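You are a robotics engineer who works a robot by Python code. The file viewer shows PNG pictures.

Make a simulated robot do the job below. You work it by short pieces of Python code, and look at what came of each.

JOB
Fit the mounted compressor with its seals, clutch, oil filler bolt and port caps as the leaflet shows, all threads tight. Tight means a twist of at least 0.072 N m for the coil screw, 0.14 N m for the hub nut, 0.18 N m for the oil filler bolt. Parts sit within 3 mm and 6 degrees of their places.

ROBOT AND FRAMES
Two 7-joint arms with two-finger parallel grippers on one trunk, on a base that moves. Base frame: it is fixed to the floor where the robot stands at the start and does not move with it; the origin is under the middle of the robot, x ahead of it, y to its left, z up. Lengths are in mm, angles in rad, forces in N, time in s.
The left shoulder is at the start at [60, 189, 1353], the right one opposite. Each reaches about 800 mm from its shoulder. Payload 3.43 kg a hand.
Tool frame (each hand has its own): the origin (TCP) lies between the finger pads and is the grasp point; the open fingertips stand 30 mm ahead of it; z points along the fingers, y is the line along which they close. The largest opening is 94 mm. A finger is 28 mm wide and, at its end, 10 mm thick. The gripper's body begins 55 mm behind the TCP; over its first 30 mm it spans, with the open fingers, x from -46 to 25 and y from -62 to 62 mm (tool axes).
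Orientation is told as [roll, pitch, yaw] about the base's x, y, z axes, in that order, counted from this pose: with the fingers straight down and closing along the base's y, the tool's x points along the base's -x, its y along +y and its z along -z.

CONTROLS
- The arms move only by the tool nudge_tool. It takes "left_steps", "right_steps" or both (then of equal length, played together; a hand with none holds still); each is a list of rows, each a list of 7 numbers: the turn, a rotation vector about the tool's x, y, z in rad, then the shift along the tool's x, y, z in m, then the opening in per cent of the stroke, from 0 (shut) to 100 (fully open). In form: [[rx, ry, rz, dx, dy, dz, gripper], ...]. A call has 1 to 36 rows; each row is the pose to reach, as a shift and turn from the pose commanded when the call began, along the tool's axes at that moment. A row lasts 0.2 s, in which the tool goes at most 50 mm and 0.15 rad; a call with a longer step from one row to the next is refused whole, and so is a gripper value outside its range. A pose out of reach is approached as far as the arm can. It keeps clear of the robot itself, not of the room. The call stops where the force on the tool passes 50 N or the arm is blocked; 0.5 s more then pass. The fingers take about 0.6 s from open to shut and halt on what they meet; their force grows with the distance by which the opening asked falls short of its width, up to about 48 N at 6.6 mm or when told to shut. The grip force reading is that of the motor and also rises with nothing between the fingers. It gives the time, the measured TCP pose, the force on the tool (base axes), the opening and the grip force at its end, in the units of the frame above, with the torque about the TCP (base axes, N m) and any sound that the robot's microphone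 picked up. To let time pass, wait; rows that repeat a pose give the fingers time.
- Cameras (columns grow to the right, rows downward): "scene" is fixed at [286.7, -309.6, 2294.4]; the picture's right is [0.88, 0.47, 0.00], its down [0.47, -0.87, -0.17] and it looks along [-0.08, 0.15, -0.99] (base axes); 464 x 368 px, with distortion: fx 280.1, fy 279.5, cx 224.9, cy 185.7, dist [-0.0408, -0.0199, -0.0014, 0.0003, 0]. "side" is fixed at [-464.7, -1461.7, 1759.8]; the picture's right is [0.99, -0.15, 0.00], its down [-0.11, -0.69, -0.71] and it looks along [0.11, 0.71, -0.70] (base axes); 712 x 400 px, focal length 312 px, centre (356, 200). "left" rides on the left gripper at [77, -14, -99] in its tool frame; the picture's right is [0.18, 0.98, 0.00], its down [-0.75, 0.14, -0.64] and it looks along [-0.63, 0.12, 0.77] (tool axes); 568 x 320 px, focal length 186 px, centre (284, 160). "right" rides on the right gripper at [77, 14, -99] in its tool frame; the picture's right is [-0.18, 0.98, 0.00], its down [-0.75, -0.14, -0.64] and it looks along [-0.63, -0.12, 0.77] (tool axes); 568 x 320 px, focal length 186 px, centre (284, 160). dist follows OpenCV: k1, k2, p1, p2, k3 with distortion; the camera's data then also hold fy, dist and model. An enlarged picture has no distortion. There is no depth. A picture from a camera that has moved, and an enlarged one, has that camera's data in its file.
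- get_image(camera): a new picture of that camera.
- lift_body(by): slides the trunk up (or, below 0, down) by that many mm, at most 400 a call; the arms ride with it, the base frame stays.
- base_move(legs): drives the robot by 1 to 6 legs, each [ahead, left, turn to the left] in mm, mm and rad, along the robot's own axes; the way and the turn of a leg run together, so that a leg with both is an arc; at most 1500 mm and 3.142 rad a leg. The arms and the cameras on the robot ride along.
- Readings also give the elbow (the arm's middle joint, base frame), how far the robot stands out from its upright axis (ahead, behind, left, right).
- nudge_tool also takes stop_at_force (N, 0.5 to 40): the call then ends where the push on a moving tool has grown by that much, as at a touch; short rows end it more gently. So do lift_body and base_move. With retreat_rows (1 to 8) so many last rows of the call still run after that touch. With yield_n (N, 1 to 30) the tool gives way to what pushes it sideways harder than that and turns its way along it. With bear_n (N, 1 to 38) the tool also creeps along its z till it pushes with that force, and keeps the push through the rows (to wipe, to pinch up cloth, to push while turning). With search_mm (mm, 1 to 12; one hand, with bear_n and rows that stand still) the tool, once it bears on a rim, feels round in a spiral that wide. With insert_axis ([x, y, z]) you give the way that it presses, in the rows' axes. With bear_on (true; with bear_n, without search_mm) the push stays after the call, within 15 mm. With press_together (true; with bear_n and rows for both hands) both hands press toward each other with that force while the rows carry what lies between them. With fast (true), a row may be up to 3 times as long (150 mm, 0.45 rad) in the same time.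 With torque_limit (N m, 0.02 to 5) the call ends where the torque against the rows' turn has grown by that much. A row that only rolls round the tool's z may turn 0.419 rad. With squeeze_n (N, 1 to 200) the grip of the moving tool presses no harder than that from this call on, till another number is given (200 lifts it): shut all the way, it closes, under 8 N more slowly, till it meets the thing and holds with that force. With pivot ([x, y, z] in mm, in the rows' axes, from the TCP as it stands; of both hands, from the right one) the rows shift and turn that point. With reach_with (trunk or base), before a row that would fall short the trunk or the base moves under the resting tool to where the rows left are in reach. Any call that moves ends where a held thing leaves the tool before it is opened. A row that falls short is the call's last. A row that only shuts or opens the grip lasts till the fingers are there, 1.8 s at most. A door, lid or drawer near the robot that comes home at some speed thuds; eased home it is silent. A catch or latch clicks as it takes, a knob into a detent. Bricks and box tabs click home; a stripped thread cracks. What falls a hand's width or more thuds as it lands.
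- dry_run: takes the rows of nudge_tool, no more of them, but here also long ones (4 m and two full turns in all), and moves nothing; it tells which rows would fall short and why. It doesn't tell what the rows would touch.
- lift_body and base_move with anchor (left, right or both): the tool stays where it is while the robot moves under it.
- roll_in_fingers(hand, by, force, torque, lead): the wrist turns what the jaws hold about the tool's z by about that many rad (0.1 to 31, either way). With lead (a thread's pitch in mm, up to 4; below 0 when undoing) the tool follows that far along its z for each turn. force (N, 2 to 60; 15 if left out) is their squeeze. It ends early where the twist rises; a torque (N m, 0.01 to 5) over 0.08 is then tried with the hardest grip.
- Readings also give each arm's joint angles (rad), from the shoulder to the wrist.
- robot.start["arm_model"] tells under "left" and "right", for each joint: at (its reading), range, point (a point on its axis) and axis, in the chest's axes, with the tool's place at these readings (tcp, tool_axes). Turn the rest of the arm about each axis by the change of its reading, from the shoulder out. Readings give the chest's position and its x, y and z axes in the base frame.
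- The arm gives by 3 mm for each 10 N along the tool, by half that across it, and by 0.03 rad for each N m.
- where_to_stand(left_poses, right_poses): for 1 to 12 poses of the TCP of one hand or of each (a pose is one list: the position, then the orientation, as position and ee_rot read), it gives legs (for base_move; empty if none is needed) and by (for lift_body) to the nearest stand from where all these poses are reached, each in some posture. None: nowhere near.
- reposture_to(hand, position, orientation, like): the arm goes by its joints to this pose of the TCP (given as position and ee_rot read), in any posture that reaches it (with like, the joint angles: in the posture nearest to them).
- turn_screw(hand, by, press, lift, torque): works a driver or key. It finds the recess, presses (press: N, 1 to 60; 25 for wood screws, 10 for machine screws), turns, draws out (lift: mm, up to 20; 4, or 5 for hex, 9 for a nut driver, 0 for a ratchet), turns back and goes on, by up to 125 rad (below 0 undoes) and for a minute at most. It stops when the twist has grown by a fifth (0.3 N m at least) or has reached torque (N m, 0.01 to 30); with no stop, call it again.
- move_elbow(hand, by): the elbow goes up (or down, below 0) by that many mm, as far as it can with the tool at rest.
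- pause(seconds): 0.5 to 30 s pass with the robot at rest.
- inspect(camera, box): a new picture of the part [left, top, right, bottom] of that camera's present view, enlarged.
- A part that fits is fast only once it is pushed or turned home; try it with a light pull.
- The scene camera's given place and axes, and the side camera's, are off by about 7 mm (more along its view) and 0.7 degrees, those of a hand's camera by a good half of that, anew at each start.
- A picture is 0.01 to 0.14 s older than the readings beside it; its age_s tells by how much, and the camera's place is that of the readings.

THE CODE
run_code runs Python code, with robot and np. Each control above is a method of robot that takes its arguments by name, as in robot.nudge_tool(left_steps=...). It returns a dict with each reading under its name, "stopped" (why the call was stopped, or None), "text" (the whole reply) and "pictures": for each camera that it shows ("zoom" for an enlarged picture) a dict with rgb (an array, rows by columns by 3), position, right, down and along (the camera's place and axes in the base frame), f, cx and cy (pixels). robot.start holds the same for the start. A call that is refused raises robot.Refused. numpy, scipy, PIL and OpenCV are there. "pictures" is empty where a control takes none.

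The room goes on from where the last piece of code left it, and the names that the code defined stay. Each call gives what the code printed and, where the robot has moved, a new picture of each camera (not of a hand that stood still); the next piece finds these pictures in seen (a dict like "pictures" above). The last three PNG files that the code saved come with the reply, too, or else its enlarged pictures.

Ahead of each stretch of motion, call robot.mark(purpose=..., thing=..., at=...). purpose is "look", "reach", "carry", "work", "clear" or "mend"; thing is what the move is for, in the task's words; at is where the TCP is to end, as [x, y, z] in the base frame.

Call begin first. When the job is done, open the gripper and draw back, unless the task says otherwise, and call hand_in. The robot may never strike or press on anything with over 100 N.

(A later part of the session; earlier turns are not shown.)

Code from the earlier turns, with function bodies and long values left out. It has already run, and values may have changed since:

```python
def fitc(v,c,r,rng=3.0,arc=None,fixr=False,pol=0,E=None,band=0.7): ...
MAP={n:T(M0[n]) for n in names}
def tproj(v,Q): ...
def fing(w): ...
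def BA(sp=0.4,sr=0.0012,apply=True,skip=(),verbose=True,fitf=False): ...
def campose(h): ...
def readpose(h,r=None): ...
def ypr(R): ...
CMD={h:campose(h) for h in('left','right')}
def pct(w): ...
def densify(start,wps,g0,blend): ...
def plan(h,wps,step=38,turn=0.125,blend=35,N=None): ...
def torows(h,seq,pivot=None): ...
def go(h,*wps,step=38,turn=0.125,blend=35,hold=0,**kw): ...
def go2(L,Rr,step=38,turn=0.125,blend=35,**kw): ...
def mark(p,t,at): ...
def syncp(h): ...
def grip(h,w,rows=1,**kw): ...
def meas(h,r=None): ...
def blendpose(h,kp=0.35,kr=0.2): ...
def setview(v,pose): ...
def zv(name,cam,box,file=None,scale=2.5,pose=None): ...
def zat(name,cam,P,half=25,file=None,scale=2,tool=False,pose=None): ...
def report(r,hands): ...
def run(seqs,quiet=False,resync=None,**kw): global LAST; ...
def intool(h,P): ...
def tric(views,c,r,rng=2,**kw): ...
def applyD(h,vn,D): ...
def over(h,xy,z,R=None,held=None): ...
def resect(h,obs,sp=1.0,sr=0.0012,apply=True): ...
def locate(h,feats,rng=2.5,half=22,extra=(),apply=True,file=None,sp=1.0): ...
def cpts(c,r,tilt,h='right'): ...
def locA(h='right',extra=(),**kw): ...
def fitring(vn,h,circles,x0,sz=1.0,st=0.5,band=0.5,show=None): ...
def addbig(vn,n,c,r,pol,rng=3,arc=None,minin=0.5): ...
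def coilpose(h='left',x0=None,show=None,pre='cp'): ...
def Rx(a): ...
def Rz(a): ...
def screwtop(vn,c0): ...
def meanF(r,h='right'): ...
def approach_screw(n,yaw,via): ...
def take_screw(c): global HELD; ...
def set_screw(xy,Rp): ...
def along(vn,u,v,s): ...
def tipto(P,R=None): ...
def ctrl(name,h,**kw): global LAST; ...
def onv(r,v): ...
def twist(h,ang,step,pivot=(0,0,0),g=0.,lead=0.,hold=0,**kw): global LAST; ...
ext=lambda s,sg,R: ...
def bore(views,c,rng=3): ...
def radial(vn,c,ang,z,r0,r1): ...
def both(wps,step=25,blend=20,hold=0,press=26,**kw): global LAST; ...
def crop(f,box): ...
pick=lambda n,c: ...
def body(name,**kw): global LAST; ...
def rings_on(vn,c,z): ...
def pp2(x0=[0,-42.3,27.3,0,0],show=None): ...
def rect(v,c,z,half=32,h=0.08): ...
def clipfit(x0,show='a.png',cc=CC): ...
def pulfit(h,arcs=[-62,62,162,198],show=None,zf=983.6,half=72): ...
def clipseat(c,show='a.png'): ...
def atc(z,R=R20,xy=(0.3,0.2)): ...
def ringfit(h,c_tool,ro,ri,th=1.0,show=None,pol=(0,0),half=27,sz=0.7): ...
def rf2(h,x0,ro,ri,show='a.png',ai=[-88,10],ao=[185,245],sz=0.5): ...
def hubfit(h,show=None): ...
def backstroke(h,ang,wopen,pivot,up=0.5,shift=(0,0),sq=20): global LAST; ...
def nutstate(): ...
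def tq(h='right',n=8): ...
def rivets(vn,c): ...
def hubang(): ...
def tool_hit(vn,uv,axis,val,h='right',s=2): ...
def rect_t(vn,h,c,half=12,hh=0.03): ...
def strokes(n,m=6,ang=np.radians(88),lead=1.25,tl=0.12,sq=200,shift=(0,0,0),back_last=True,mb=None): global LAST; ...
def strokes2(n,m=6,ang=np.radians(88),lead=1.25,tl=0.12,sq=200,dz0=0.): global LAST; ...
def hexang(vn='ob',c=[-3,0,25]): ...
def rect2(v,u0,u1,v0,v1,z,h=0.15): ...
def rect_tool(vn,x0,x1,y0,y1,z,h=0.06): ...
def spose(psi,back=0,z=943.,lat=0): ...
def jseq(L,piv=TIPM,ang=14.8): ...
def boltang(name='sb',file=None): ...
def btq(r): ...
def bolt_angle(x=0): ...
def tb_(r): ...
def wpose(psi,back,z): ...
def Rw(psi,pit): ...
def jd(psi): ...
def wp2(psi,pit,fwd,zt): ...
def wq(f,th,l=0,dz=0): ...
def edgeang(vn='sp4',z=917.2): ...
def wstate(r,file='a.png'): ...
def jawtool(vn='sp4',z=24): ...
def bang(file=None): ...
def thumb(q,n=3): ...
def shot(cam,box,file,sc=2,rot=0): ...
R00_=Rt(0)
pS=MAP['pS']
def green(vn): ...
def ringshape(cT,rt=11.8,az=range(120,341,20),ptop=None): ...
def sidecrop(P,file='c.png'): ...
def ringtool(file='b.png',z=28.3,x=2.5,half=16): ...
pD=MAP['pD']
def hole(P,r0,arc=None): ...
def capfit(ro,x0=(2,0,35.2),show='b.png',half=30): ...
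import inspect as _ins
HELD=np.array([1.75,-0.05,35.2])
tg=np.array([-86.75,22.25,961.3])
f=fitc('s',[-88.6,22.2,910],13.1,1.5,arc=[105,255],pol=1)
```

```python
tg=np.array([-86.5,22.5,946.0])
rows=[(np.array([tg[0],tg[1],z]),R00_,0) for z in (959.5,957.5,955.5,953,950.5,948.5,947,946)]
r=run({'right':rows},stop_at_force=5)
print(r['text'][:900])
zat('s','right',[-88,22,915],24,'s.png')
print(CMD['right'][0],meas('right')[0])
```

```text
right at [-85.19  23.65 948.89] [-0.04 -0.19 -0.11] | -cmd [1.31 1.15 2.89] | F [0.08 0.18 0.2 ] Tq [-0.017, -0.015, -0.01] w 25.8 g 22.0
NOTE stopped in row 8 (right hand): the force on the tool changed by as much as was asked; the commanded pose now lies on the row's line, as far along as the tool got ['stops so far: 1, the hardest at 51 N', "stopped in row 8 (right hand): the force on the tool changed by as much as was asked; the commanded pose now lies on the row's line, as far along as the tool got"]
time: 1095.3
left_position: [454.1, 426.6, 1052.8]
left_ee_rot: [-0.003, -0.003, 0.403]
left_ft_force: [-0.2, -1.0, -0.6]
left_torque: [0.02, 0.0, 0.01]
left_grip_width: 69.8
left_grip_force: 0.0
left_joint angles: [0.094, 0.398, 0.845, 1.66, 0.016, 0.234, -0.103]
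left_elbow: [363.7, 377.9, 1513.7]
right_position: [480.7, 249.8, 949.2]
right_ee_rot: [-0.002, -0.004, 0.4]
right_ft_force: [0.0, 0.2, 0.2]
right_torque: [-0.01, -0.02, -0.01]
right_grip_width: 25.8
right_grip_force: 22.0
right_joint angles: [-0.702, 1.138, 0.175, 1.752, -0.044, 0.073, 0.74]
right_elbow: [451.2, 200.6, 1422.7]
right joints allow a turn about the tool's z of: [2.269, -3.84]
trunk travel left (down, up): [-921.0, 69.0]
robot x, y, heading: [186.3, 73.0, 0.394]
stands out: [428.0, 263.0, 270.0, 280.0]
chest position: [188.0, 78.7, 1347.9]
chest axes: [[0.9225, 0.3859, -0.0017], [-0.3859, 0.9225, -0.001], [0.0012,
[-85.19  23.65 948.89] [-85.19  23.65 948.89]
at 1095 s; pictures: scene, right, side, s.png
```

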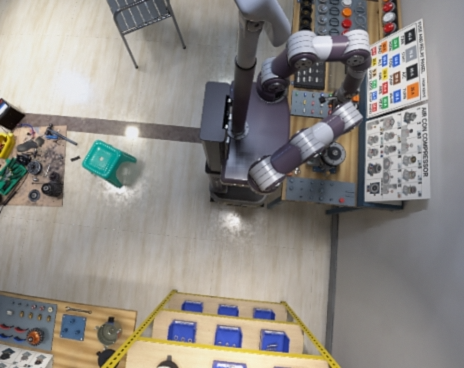

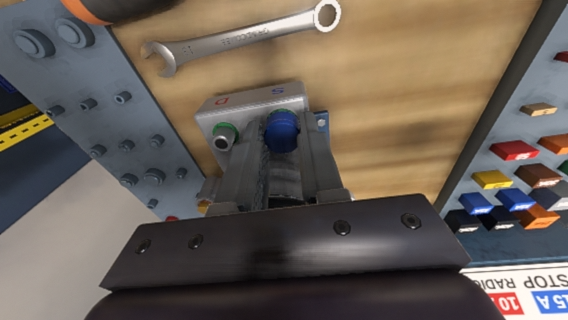

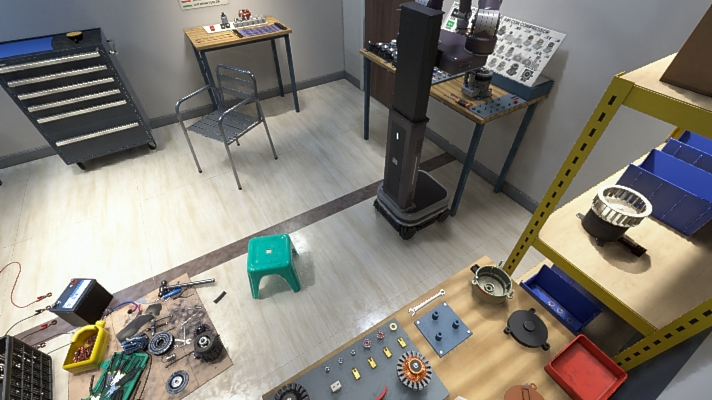

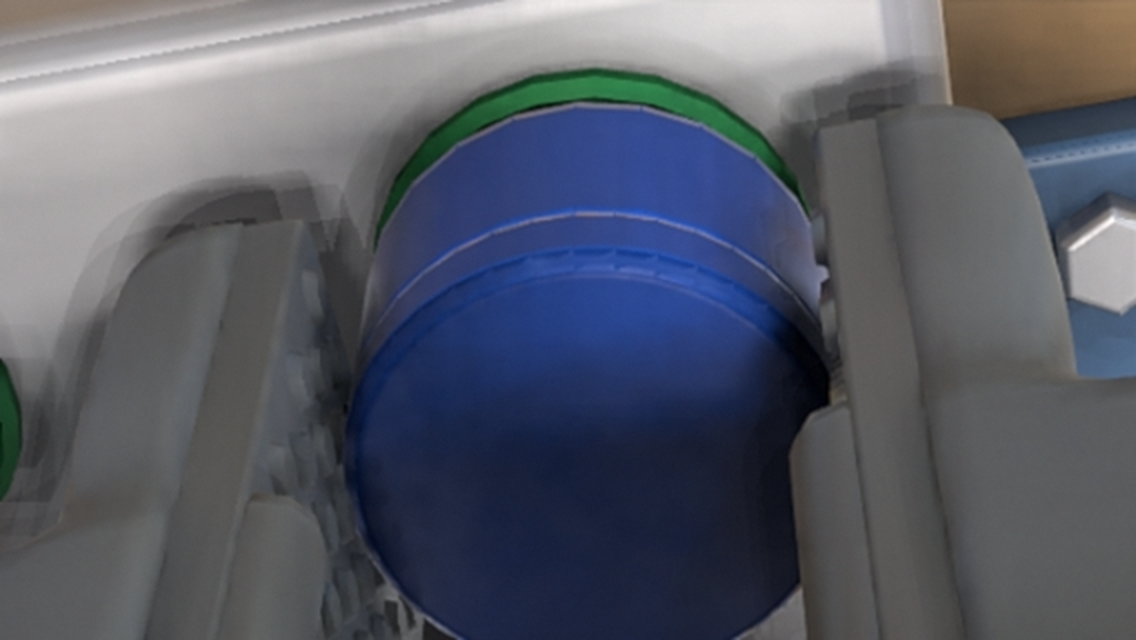

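```python
mark('work','press blue cap home on port S',[CMD['right'][0][0],CMD['right'][0][1],946.5])
p=CMD['right'][0].copy()
r=robot.nudge_tool(right_steps=[[0,0,0,0,0,0,0]]*9,bear_n=18,squeeze_n=200)
print(r['text'][-900:])
m=meas('right',r); print(m[0], r['right_ft_force'], r['right_torque'], r['right_grip_width'], r['right_grip_force'], r['stopped'])
CMD['right']=(m[0].copy(),R00_)
zat('s','right',[-88,22,915],24,'s.png')
print(fitring('s','right',[(13.36,0,[-60,45],1)],[1.8,0,35.2,0,0],sz=0.05,st=[.001,.001],band=1.0))
```

```text
.21, -0.06, 0.07]
left_torque: [0.01, 0.0, -0.02]
left_grip_width: 69.8
left_grip_force: 0.1
left_joint angles: [0.094, 0.401, 0.845, 1.656, 0.016, 0.236, -0.103]
left_elbow: [363.7, 377.9, 1513.7]
right_position: [482.0, 249.3, 947.8]
right_ee_rot: [-0.001, -0.004, 0.4]
right_ft_force: [-1.5, -2.2, 16.9]
right_mean force: [-0.94, -1.89, 16.09]
right_torque: [0.0, -0.01, 0.03]
right_grip_width: 25.7
right_grip_force: 46.5
right_joint angles: [-0.7, 1.143, 0.175, 1.745, -0.035, 0.075, 0.73]
right_elbow: [452.0, 197.6, 1421.2]
right joints allow a turn about the tool's z of: [2.269, -3.84]
trunk travel left (down, up): [-921.0, 69.0]
robot x, y, heading: [186.3, 73.0, 0.394]
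stands out: [428.0, 263.0, 269.0, 280.0]
chest position: [186.7, 77.8, 1348.4]
chest axes: [[0.9225, 0.3859, -0.0004], [-0.3859, 0.9225, -0.0006], [0.0001, 0.0007, 1.0]]
heard: snap
stops so far: 1, the hardest at 51 N
[-85.2   23.7  947.51] [-1.5, -2.2, 16.9] [0.0, -0.01, 0.03] 25.7 46.5 None
ring in tool [ 2.07 -0.87 35.2 ] tilt [-0.  0.] rms 0.27
[ 2.07 -0.87 35.2  -0.    0.  ]
at 1097 s; pictures: scene, side, s.png
```

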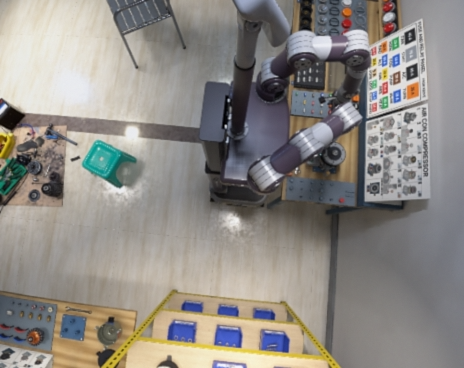

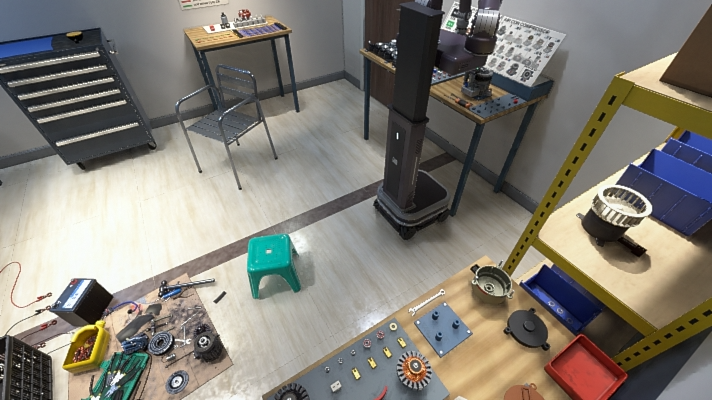

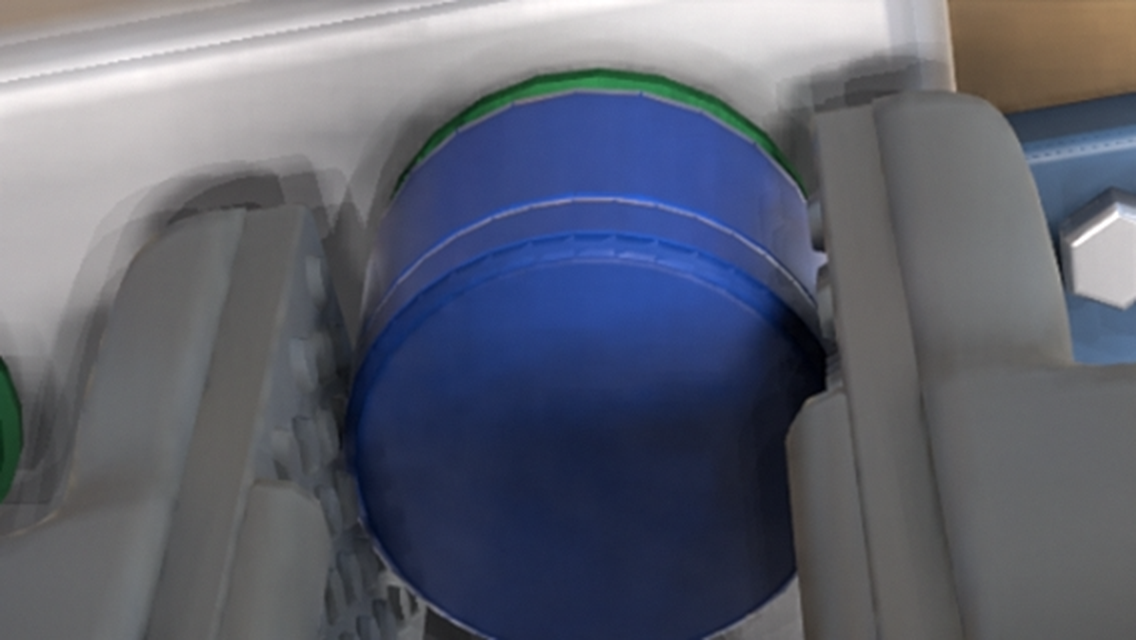

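```python
r0=robot.get_image(camera='right')
print({k:r0[k] for k in r0 if k.startswith('right_') and ('force' in k or 'pos' in k)})
mark('work','light pull on the blue cap',[CMD['right'][0][0],CMD['right'][0][1],949])
```

```text
{}
at 1097 s; pictures: none, as the robot has not moved
```

```python
r=robot.pause(seconds=0.5)
F=r.get('right_mean force',r['right_ft_force']); print(F, meas('right',r)[0])
up=max(0,F[2])*0.3+1.2
print('up',up)
r=robot.nudge_tool(right_steps=[[0,0,0,0,0,-up*0.0005,0],[0,0,0,0,0,-up*0.001,0],[0,0,0,0,0,-up*0.001,0],[0,0,0,0,0,-up*0.001,0]])
print(r['stopped'],r['right_ft_force'],r.get('right_mean force'),meas('right',r)[0],[l for l in r['text'].split('\n') if 'heard' in l])
CMD['right']=(meas('right',r)[0].copy(),R00_)
zat('s','right',[-88,22,915],24,'s.png')
```

```text
[-1.01, -1.95, 16.44] [-85.2   23.66 947.52]
up 6.132000000000001
None [-0.2, 1.6, -1.2] [-1.1, 0.09, 0.09] [-85.17  23.65 947.5 ] []
at 1099 s; pictures: scene, side, s.png
```

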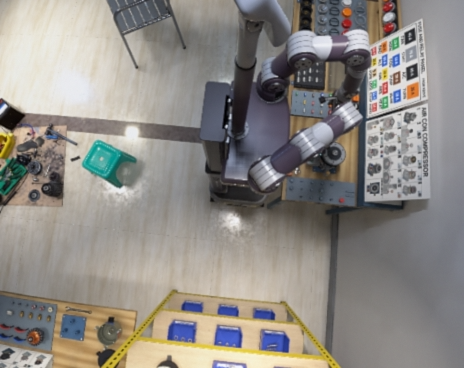

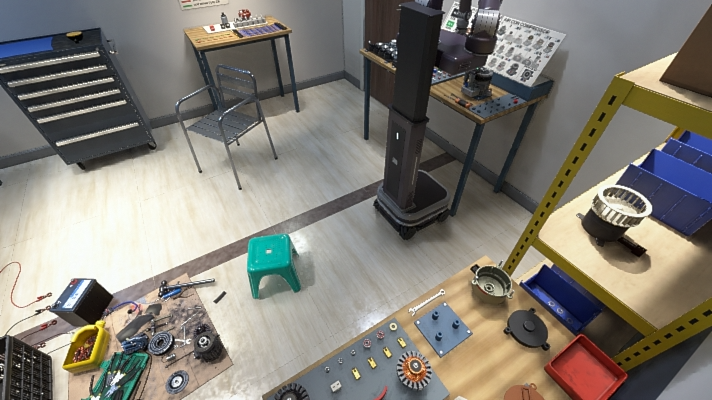

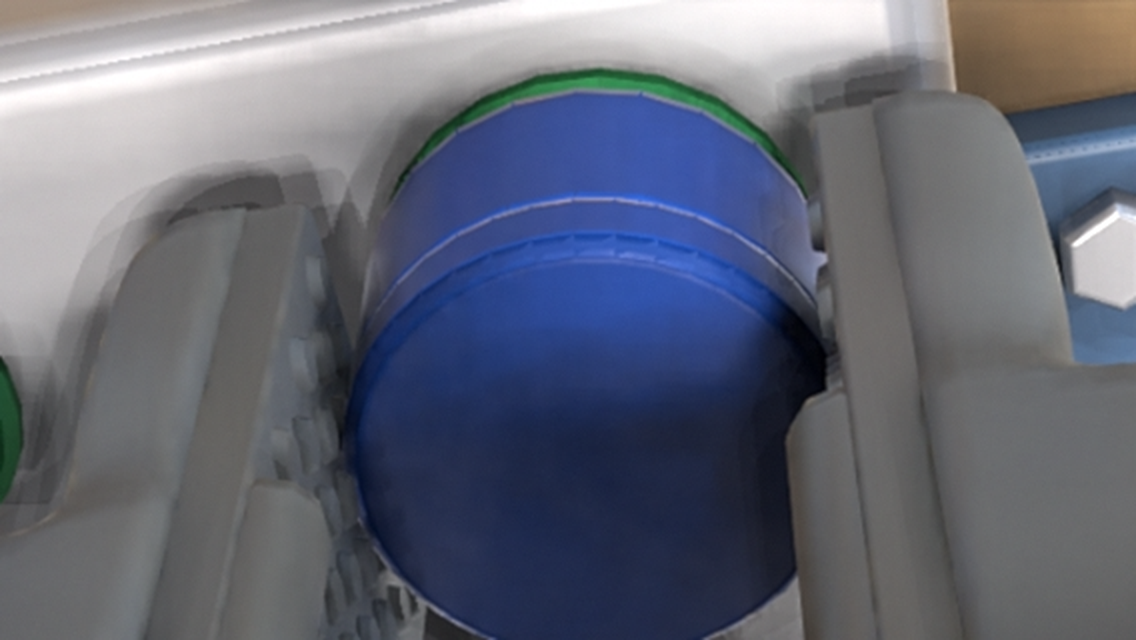

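```python
r=robot.nudge_tool(right_steps=[[0,0,0,0,0,-0.0012,0]]*4)
print(r['stopped'],r['right_ft_force'],r.get('right_mean force'),meas('right',r)[0],[l for l in r['text'].split('\n') if 'heard' in l])
CMD['right']=(meas('right',r)[0]+np.array([0,0,1.2]),R00_)
```

```text
None [-1.1, 0.5, -4.2] [-1.14, 0.84, -3.66] [-85.17  23.66 947.5 ] []
at 1100 s; pictures: scene, side
```

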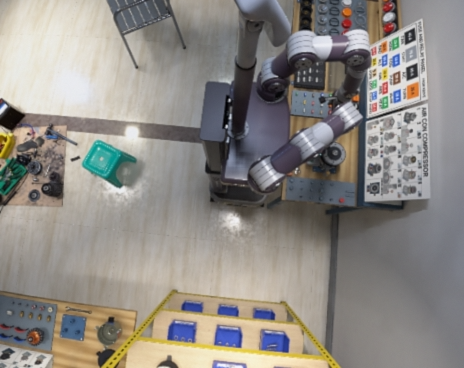

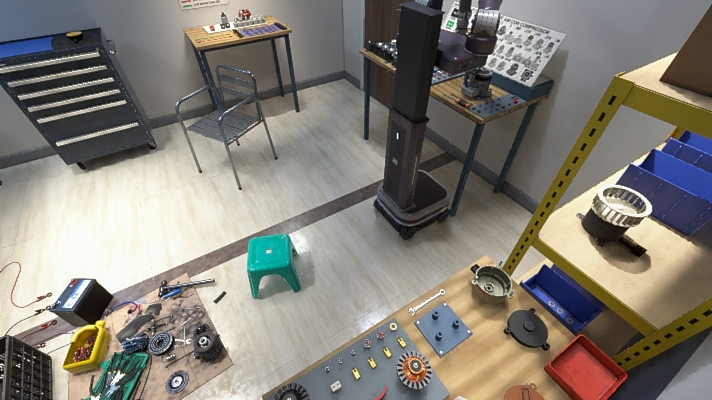

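```python
print({k:v for k,v in MAP.items() if 'cap' in str(k).lower()})
c=CMD['right'][0].copy()
mark('clear','blue cap',c+np.array([-3,-1,22]))
g=pct(35)
r=run({'right':[(c,R00_,g),(c,R00_,g)]},quiet=True)
print(r['right_grip_width'])
pc=np.array([95.6,-209.3,890.3])
mark('reach','red cap',pc)
r=go('right',(c+[-1,0,22],R00_,g),(np.array([-100,-75,974.]),R00_,g),(np.array([-35,-135,962.]),R00_,g),(pc+[-12,-4,48],R00_,pct(34)),(pc+[0,0,19],R00_,pct(34)),step=34,blend=16)
zat('cp','right',[93.6,-209.3,862],28,'cp.png')
f=fitc('cp',[93.6,-209.3,855.1],10.9,2.5,arc=[115,230],pol=1);print(f['c'],f['r'],f['inl'])
```

```text
{}
34.6
right at [  94.18 -211.08  910.68] [-0.04 -0.05 -0.04] | -cmd [-1.42 -1.78  1.38] | F [ 0.32 -0.03  0.3 ] Tq [-0.001, 0.022, -0.02] w 34.6 g 0.0
NOTE None ['stops so far: 1, the hardest at 51 N']
[  93.66 -208.12  855.1 ] 10.762614363263802 1.0
at 1104 s; pictures: scene, right, side, cp.png
```

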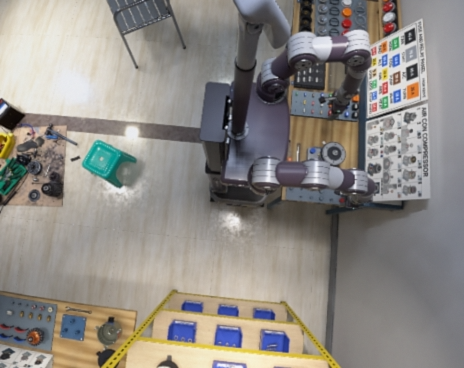

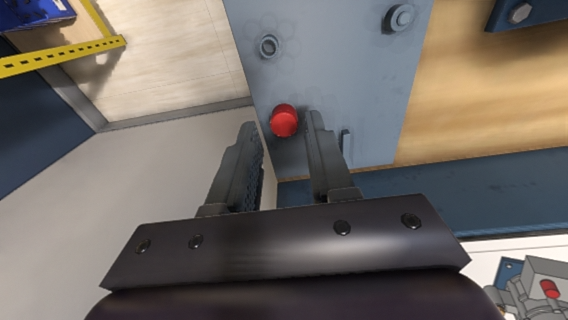

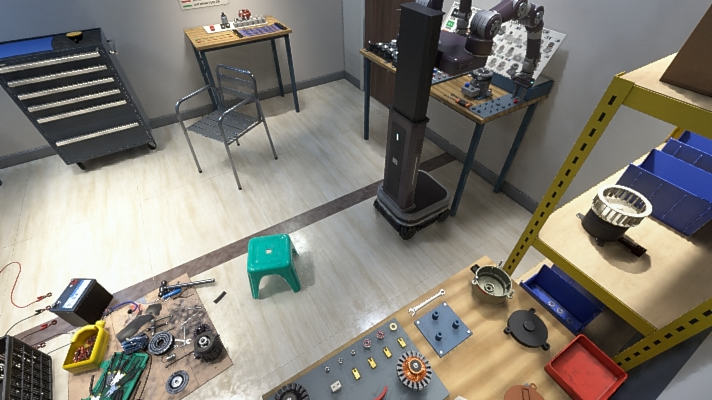

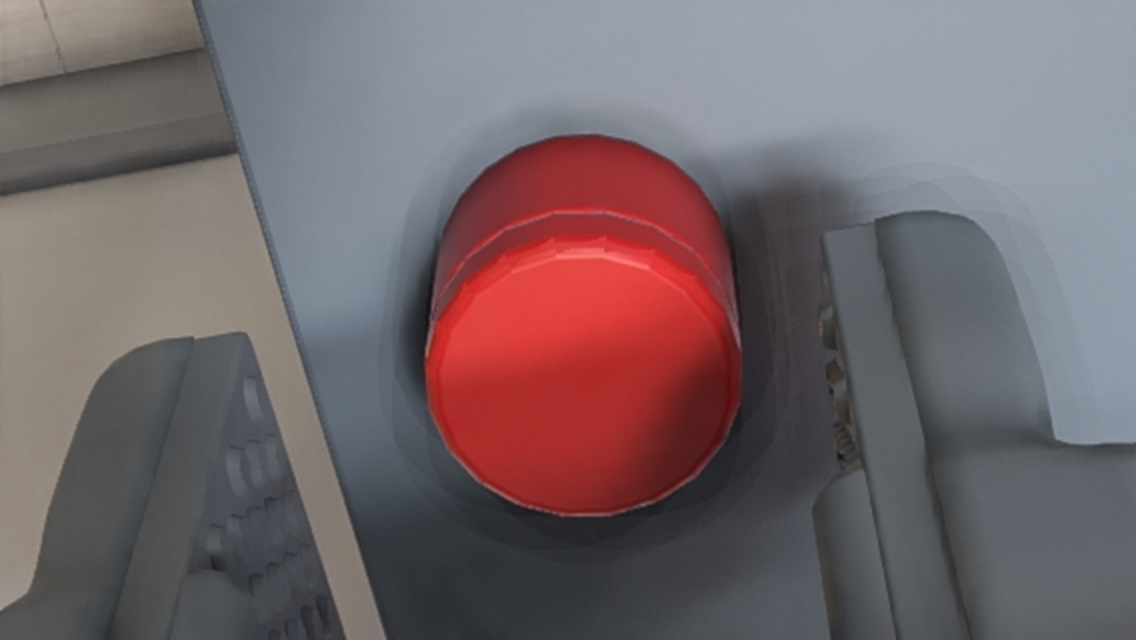

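```python
for z in (855.1,854.4,853.7):
    f=fitc('cp',[94,-208.3,z],10.8,2.5,arc=[115,230],pol=1);print(f['c'],f['r'],f['inl'])
zat('hd','right',[115,-175,858],45,'hd.png')
import inspect as _ins
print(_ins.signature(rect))
```

```text
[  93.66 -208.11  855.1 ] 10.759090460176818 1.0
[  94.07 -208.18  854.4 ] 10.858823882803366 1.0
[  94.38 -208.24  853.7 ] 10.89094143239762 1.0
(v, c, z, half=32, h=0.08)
at 1104 s; pictures: hd.png
```

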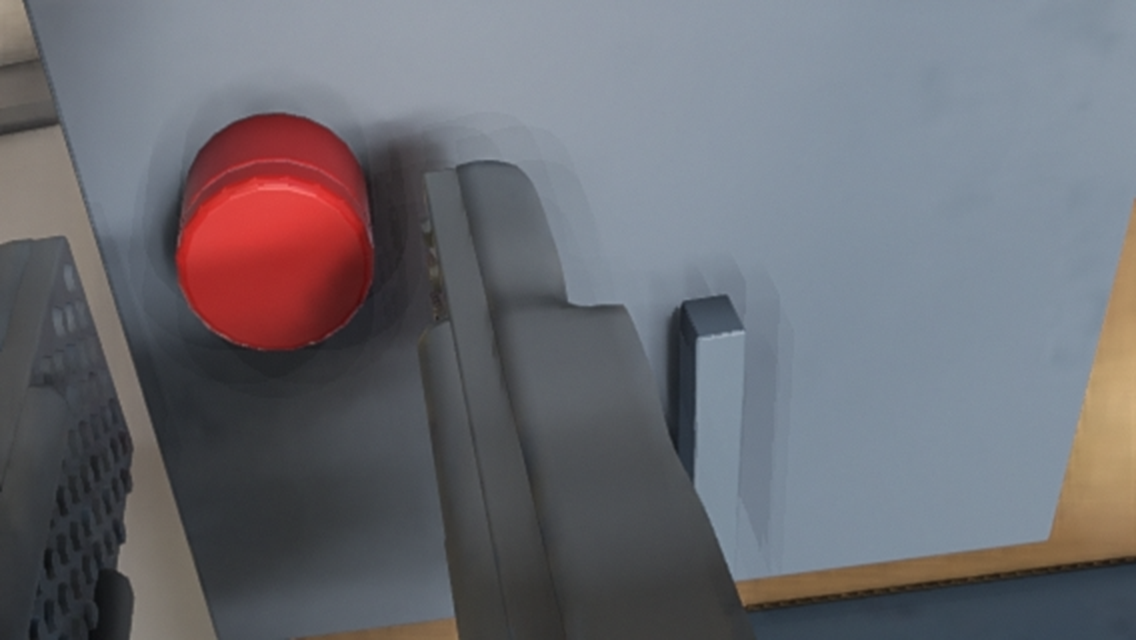

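```python
pc=np.array([96.1,-208.2,889.4])
mark('reach','red cap',pc)
r=go('right',(pc,R00_,pct(32)),step=12,stop_at_force=4)
r=grip('right',0,squeeze_n=25)
print(r['right_grip_width'],r['right_grip_force'],r['right_ft_force'])
zat('cp','right',[2,0,27],28,'cp.png',tool=True)
print(fitring('cp','right',[(10.86,0,[-60,45],1)],[1.8,0,35.2,0,0],sz=0.05,st=[.001,.001],band=1.0))
print(fitring('cp','right',[(10.86,0,[-60,45],1)],[1.8,0,35.2,0,0],sz=1.0,st=[.001,.001],band=1.0))
```

```text
right at [  94.98 -209.75  890.59] [-0.01 -0.16 -0.04] | -cmd [-1.12 -1.55  1.19] | F [0.21 1.   0.4 ] Tq [-0.008, -0.018, -0.02] w 32.2 g 0.0
NOTE None ['stops so far: 1, the hardest at 51 N']
right at [  96.37 -210.14  891.04] [-0.02 -0.26 -0.07] | -cmd [ 0.27 -1.94  1.64] | F [ 0.2 -0.3 -0.2] Tq [-0.022, -0.001, 0.01] w 21.0 g 23.2
NOTE None ['stops so far: 1, the hardest at 51 N']
21.0 23.2 [0.3, -0.2, -0.2]
ring in tool [ 2.08 -0.15 35.2 ] tilt [0. 0.] rms 0.026
[ 2.08 -0.15 35.2   0.    0.  ]
ring in tool [ 2.08 -0.15 35.19] tilt [0. 0.] rms 0.02
[ 2.08 -0.15 35.19  0.    0.  ]
at 1107 s; pictures: scene, right, side, cp.png
```

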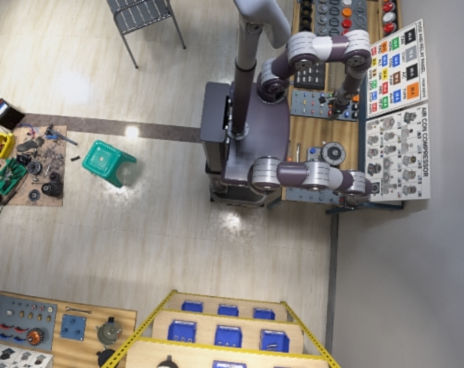

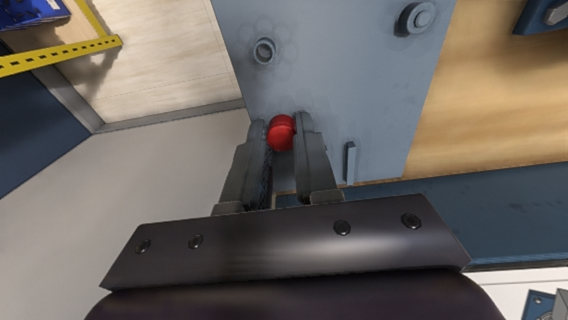

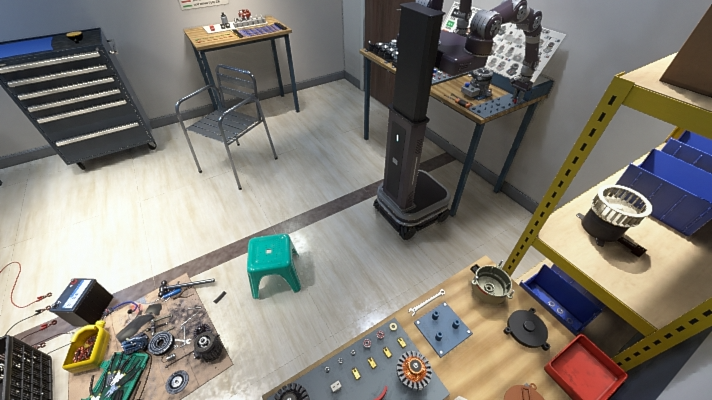

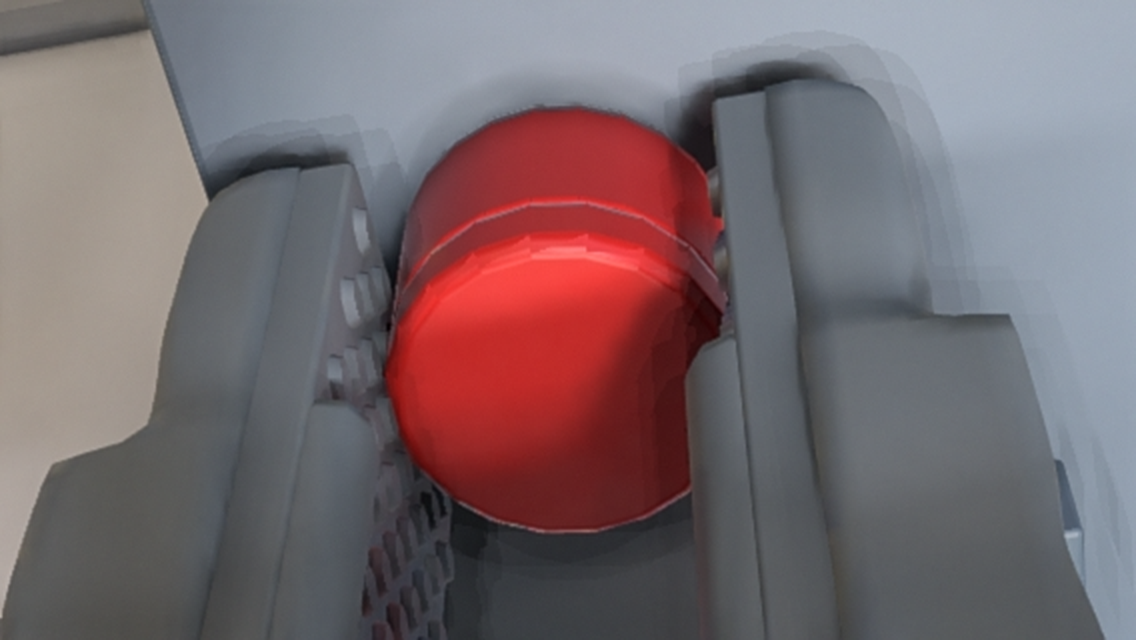

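```python
HELD=np.array([2.08,-0.15,35.2])
tg=np.array([-85.3,-23.4,965.0])
mark('carry','red cap onto port D',[tg[0],tg[1],947])
pc=CMD['right'][0].copy()
r=go('right',(pc+[0,0,35],R00_,0),(np.array([25,-135,958.]),R00_,0),(np.array([-70,-118,974.]),R00_,0),(np.array([-94,-52,974.]),R00_,0),(tg,R00_,0),step=34,blend=18)
zat('s','right',[-88,-23,915],22,'s.png')
f=fitc('s',[-87,-23.3,910],10.6,3,arc=[105,255],pol=1);print(f['c'],f['r'],f['inl'])
zat('cp','right',[2,0,27],28,tool=True)
print(fitring('cp','right',[(10.86,0,[-60,45],1)],[2.0,0,35.2,0,0],sz=0.05,st=[.001,.001],band=1.0))
zat('b','right',[-87,23,920],24,'b.png')
```

```text
right at [-86.19 -24.51 965.31] [-0.14 -0.16 -0.05] | -cmd [-0.89 -1.11  0.31] | F [-0.63  0.81  0.2 ] Tq [-0.012, -0.028, -0.02] w 21.0 g 23.7
NOTE None ['stops so far: 1, the hardest at 51 N']
[-85.86 -22.5  910.  ] 10.666520364820327 0.94
ring in tool [ 1.77 -0.22 35.2 ] tilt [ 0. -0.] rms 0.124
[ 1.77 -0.22 35.2   0.   -0.  ]
at 1110 s; pictures: scene, right, side, s.png, b.png
```

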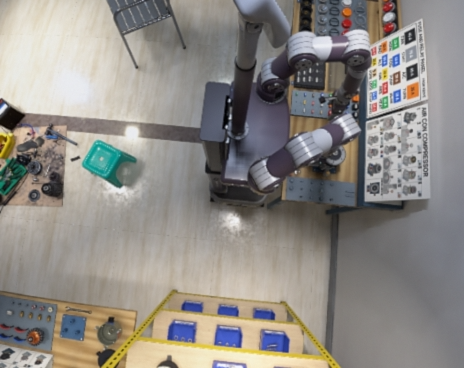

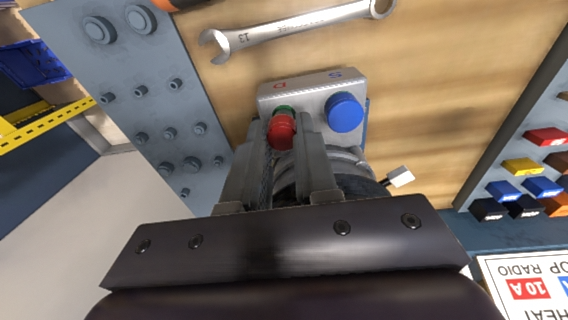

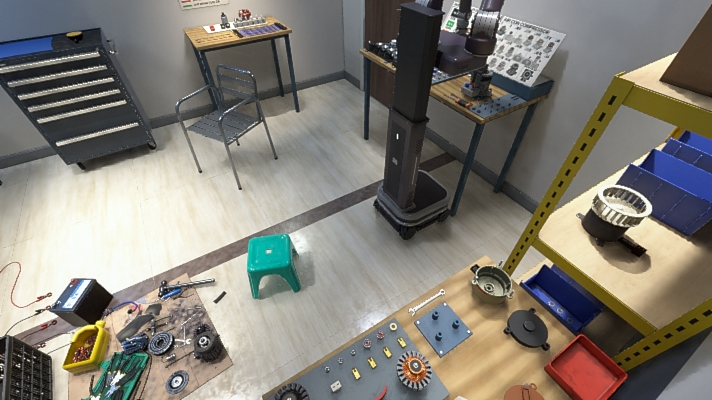

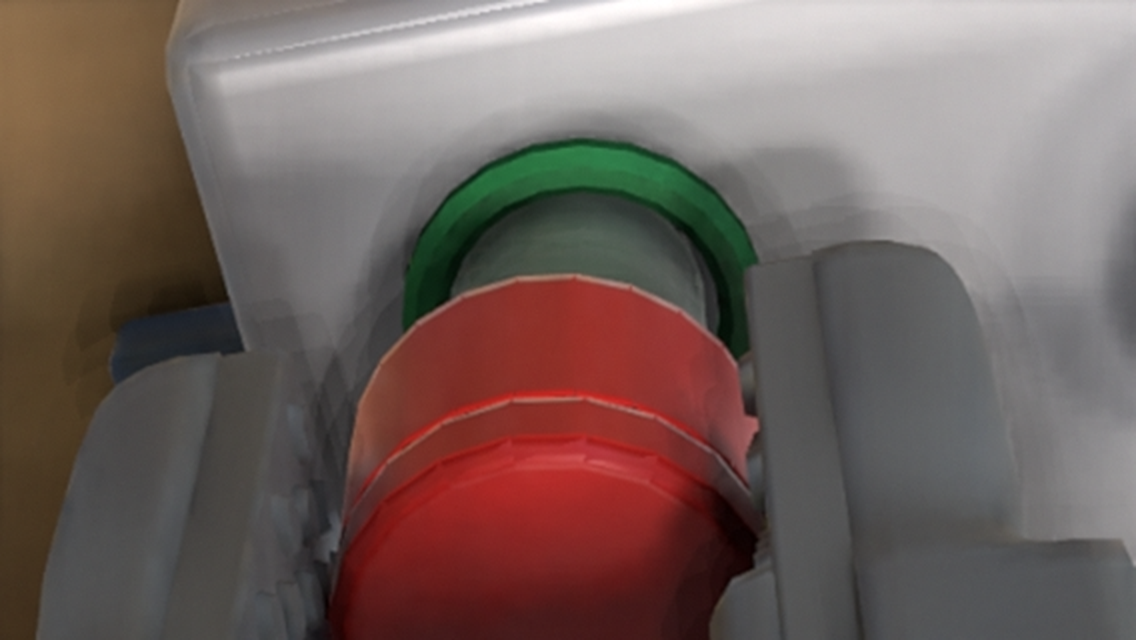

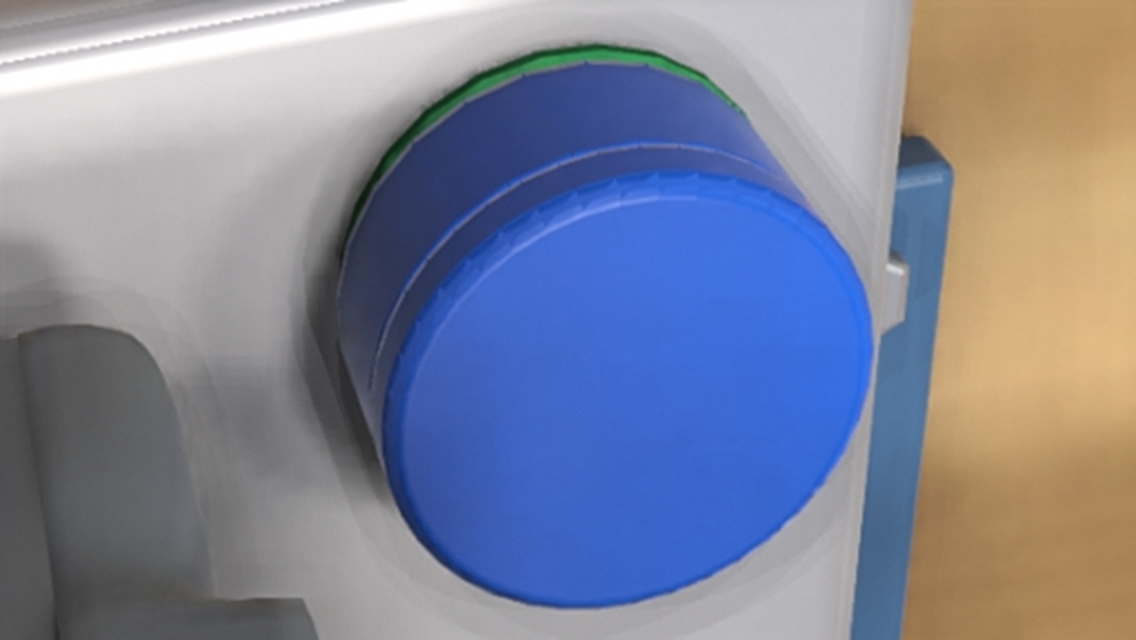

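```python
f=fitc('b',[-85.6,24.4,910],13.15,2,arc=[140,240],pol=1);print('S ring',f['c'],f['r'],f['inl'])
tg=np.array([-83.55,-22.55,961.2])
r=go('right',(tg,R00_,0),stop_at_force=4)
zat('s','right',[-86,-23,915],22,'s.png')
f=fitc('s',[-85.9,-22.5,910],10.66,1.5,arc=[115,245],pol=1);print(f['c'],f['r'],f['inl'])
print(fitring('s','right',[(10.86,0,[-60,45],1)],[2.0,0,35.2,0,0],sz=0.05,st=[.001,.001],band=1.0))
zat('b','right',[-86,24,920],24)
f=fitc('b',[-85.6,24.4,910],13.15,2,arc=[140,240],pol=1);print('S ring',f['c'],f['r'],f['inl'])
```

```text
S ring [-86.05  24.42 910.  ] 13.208897001740299 1.0
right at [-83.36 -23.57 961.3 ] [-0.12 -0.26 -0.01] | -cmd [ 0.19 -1.02  0.1 ] | F [0.06 0.41 0.2 ] Tq [0.015, -0.017, 0.0] w 21.0 g 23.9
NOTE None ['stops so far: 1, the hardest at 51 N']
[-86.97 -22.84 910.  ] 10.70735806811772 1.0
ring in tool [ 1.78 -0.22 35.2 ] tilt [-0. -0.] rms 0.017
[ 1.78 -0.22 35.2  -0.   -0.  ]
S ring [-87.25  24.03 910.  ] 13.177730033082947 1.0
at 1111 s; pictures: scene, right, side, s.png
```

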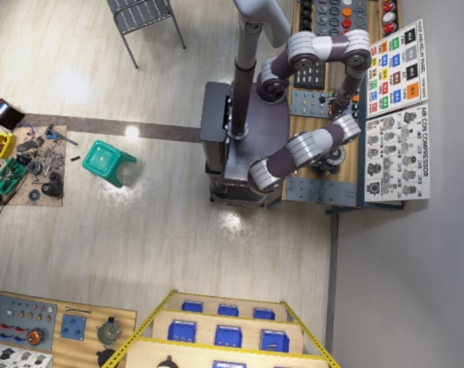

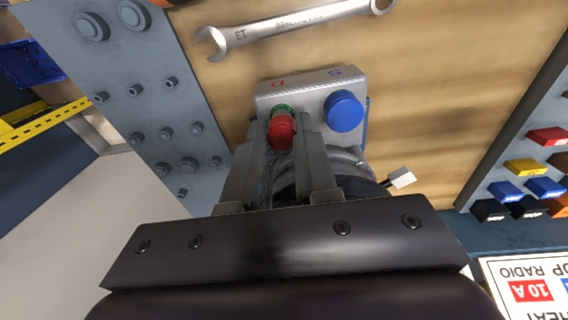

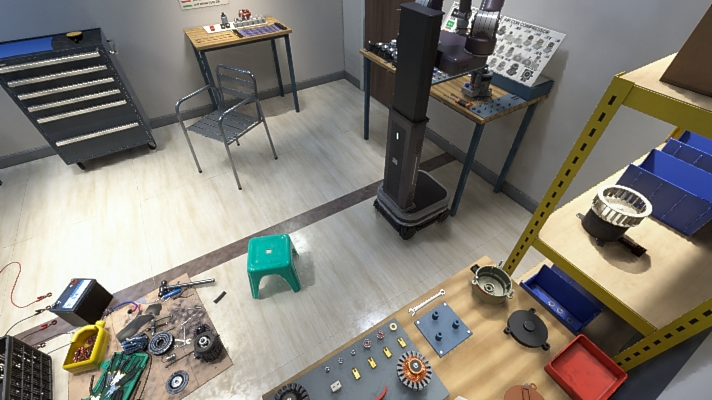

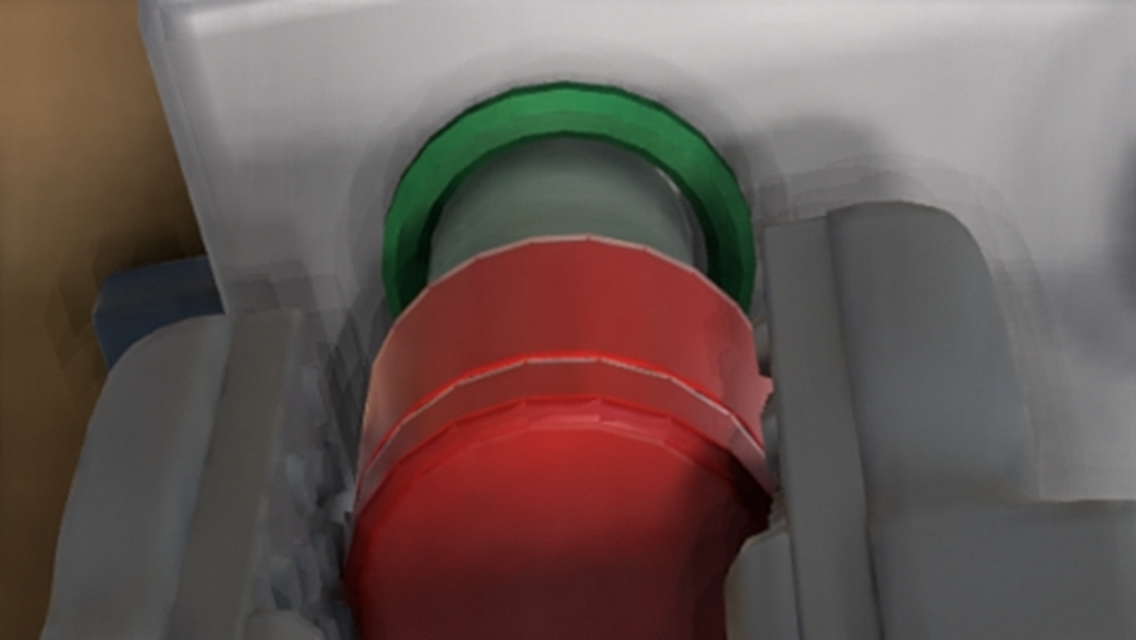

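```python
tg=np.array([-84.45,-22.85])
rows=[(np.array([tg[0],tg[1],z]),R00_,0) for z in (960.6,959.5,957.5,955.5,953,950.5,948.5,947,946)]
r=run({'right':rows},stop_at_force=5)
print([l for l in r['text'].split('\n') if 'heard' in l])
zat('s','right',[-86,-23,915],22,'s.png')
print(CMD['right'][0],meas('right')[0])
```

```text
right at [-84.38 -23.64 947.98] [-0.03 -0.22 -0.04] | -cmd [ 0.07 -0.79  1.98] | F [0.01 0.54 1.6 ] Tq [-0.004, -0.009, -0.01] w 21.0 g 24.3
NOTE stopped in row 9 (right hand): the force on the tool changed by as much as was asked; the commanded pose now lies on the row's line, as far along as the tool got ['stops so far: 1, the hardest at 51 N', "stopped in row 9 (right hand): the force on the tool changed by as much as was asked; the commanded pose now lies on the row's line, as far along as the tool got"]
[]
[-84.38 -23.64 947.98] [-84.38 -23.64 947.98]
at 1113 s; pictures: scene, right, side, s.png
```

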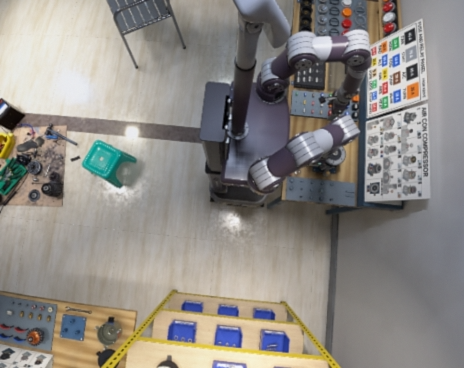

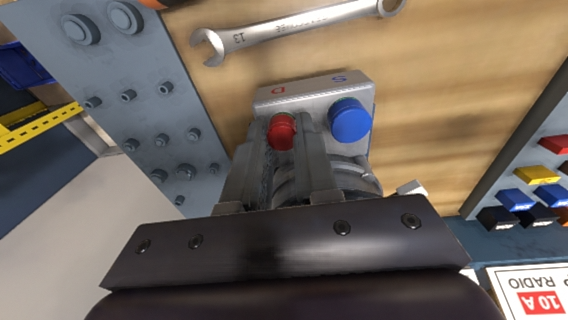

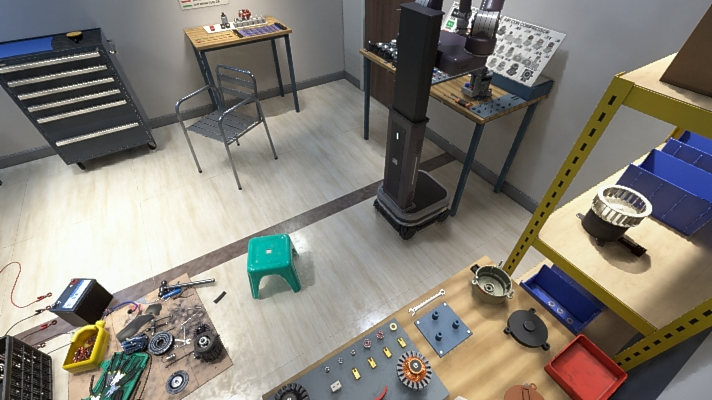

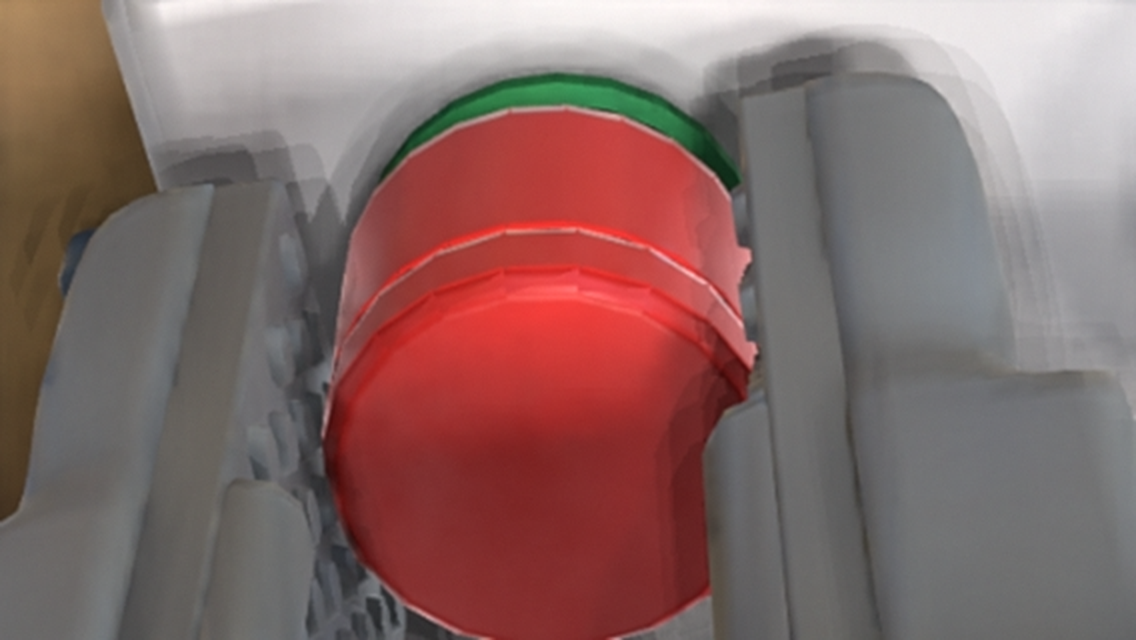

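```python
mark('work','press red cap home on port D',[CMD['right'][0][0],CMD['right'][0][1],946.5])
r=robot.nudge_tool(right_steps=[[0,0,0,0,0,0,0]]*9,bear_n=18,squeeze_n=200)
hd=[l for l in r['text'].split('\n') if 'heard' in l]
m=meas('right',r); print(m[0], r['right_ft_force'], r.get('right_mean force'), r['right_torque'], r['right_grip_width'], r['right_grip_force'], r['stopped'],hd)
if hd and 'snap' in hd[0]:
    mark('work','light pull on the red cap',m[0]+[0,0,1])
    up=r['right_ft_force'][2]*0.36+1.1
    r=robot.nudge_tool(right_steps=[[0,0,0,0,0,-up*0.0005,0]]+[[0,0,0,0,0,-up*0.001,0]]*4)
    print(up,r['stopped'],r['right_ft_force'],r.get('right_mean force'),meas('right',r)[0],[l for l in r['text'].split('\n') if 'heard' in l])
CMD['right']=(meas('right',r)[0].copy(),R00_)
zat('s','right',[-86,-23,915],22,'s.png')
```

```text
[-84.26 -23.57 946.68] [-0.9, -1.4, 17.8] [-0.84, -0.98, 15.93] [-0.01, 0.11, 0.02] 20.9 46.8 None ['heard: snap']
7.508000000000001 None [-1.2, 1.1, -4.2] [-0.68, 0.99, -3.93] [-84.21 -23.57 946.73] []
at 1116 s; pictures: scene, side, s.png
```

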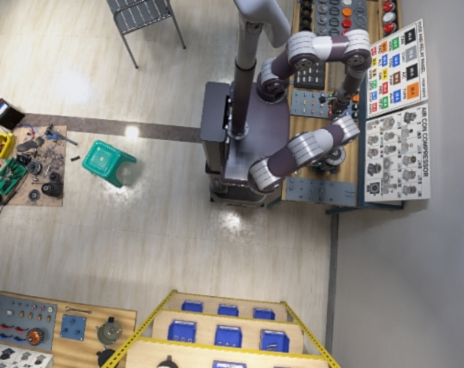

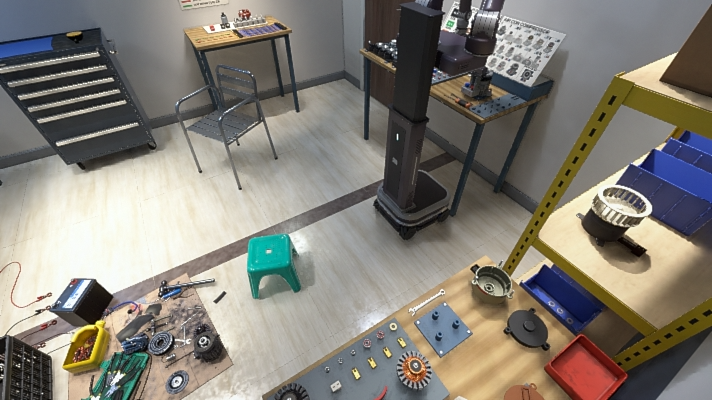

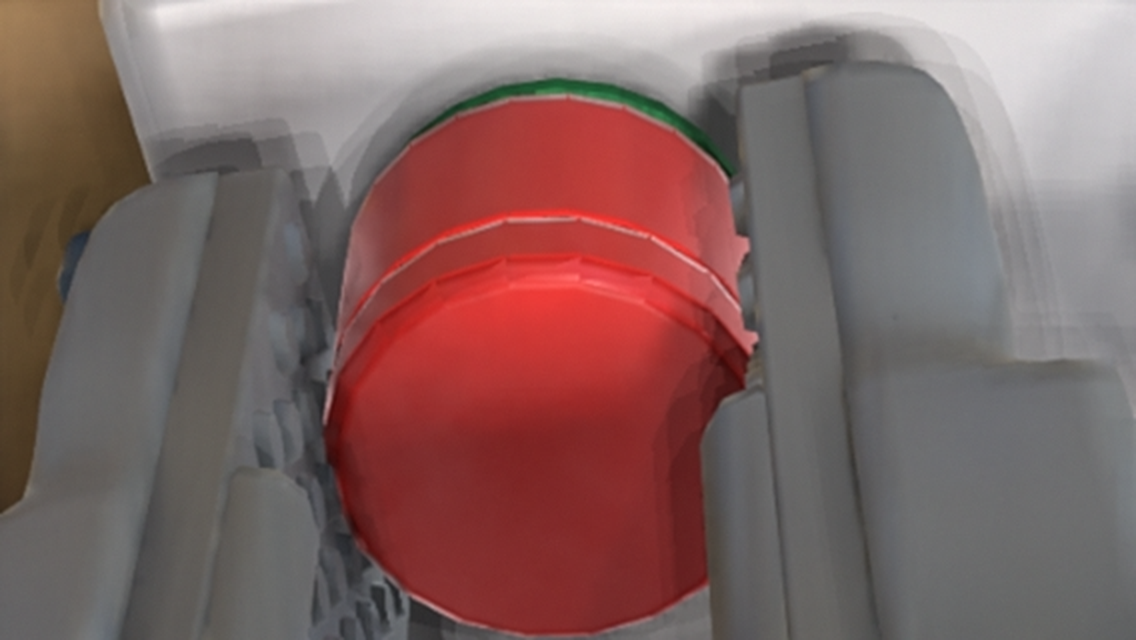

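```python
c=CMD['right'][0].copy()+np.array([0,0,1.3])
CMD['right']=(c.copy(),R00_)
end=np.array([-75,-125,1065.])
mark('clear','red cap',end)
g=pct(30)
r=run({'right':[(c,R00_,g),(c,R00_,g)]},quiet=True)
print(r['right_grip_width'])
r=go('right',(c+[-2,0,26],R00_,g),(np.array([-98,-50,1010.]),R00_,pct(45)),(end,R00_,pct(70)),step=34,blend=16)
zat('f1','right',[-15,0,940],120,'f1.png')
zat('f2','left',[-15,0,940],120,'f2.png')
zat('f3','right',[-86,0,918],48,'f3.png')
```

```text
30.0
right at [ -76.49 -125.99 1066.29] [-0.14  0.05  0.04] | -cmd [-1.49 -0.99  1.29] | F [0.56 0.3  0.1 ] Tq [0.043, 0.025, 0.0] w 69.9 g 0.1
NOTE None ['stops so far: 1, the hardest at 51 N']
at 1120 s; pictures: scene, right, side, f1.png, f2.png, f3.png
```

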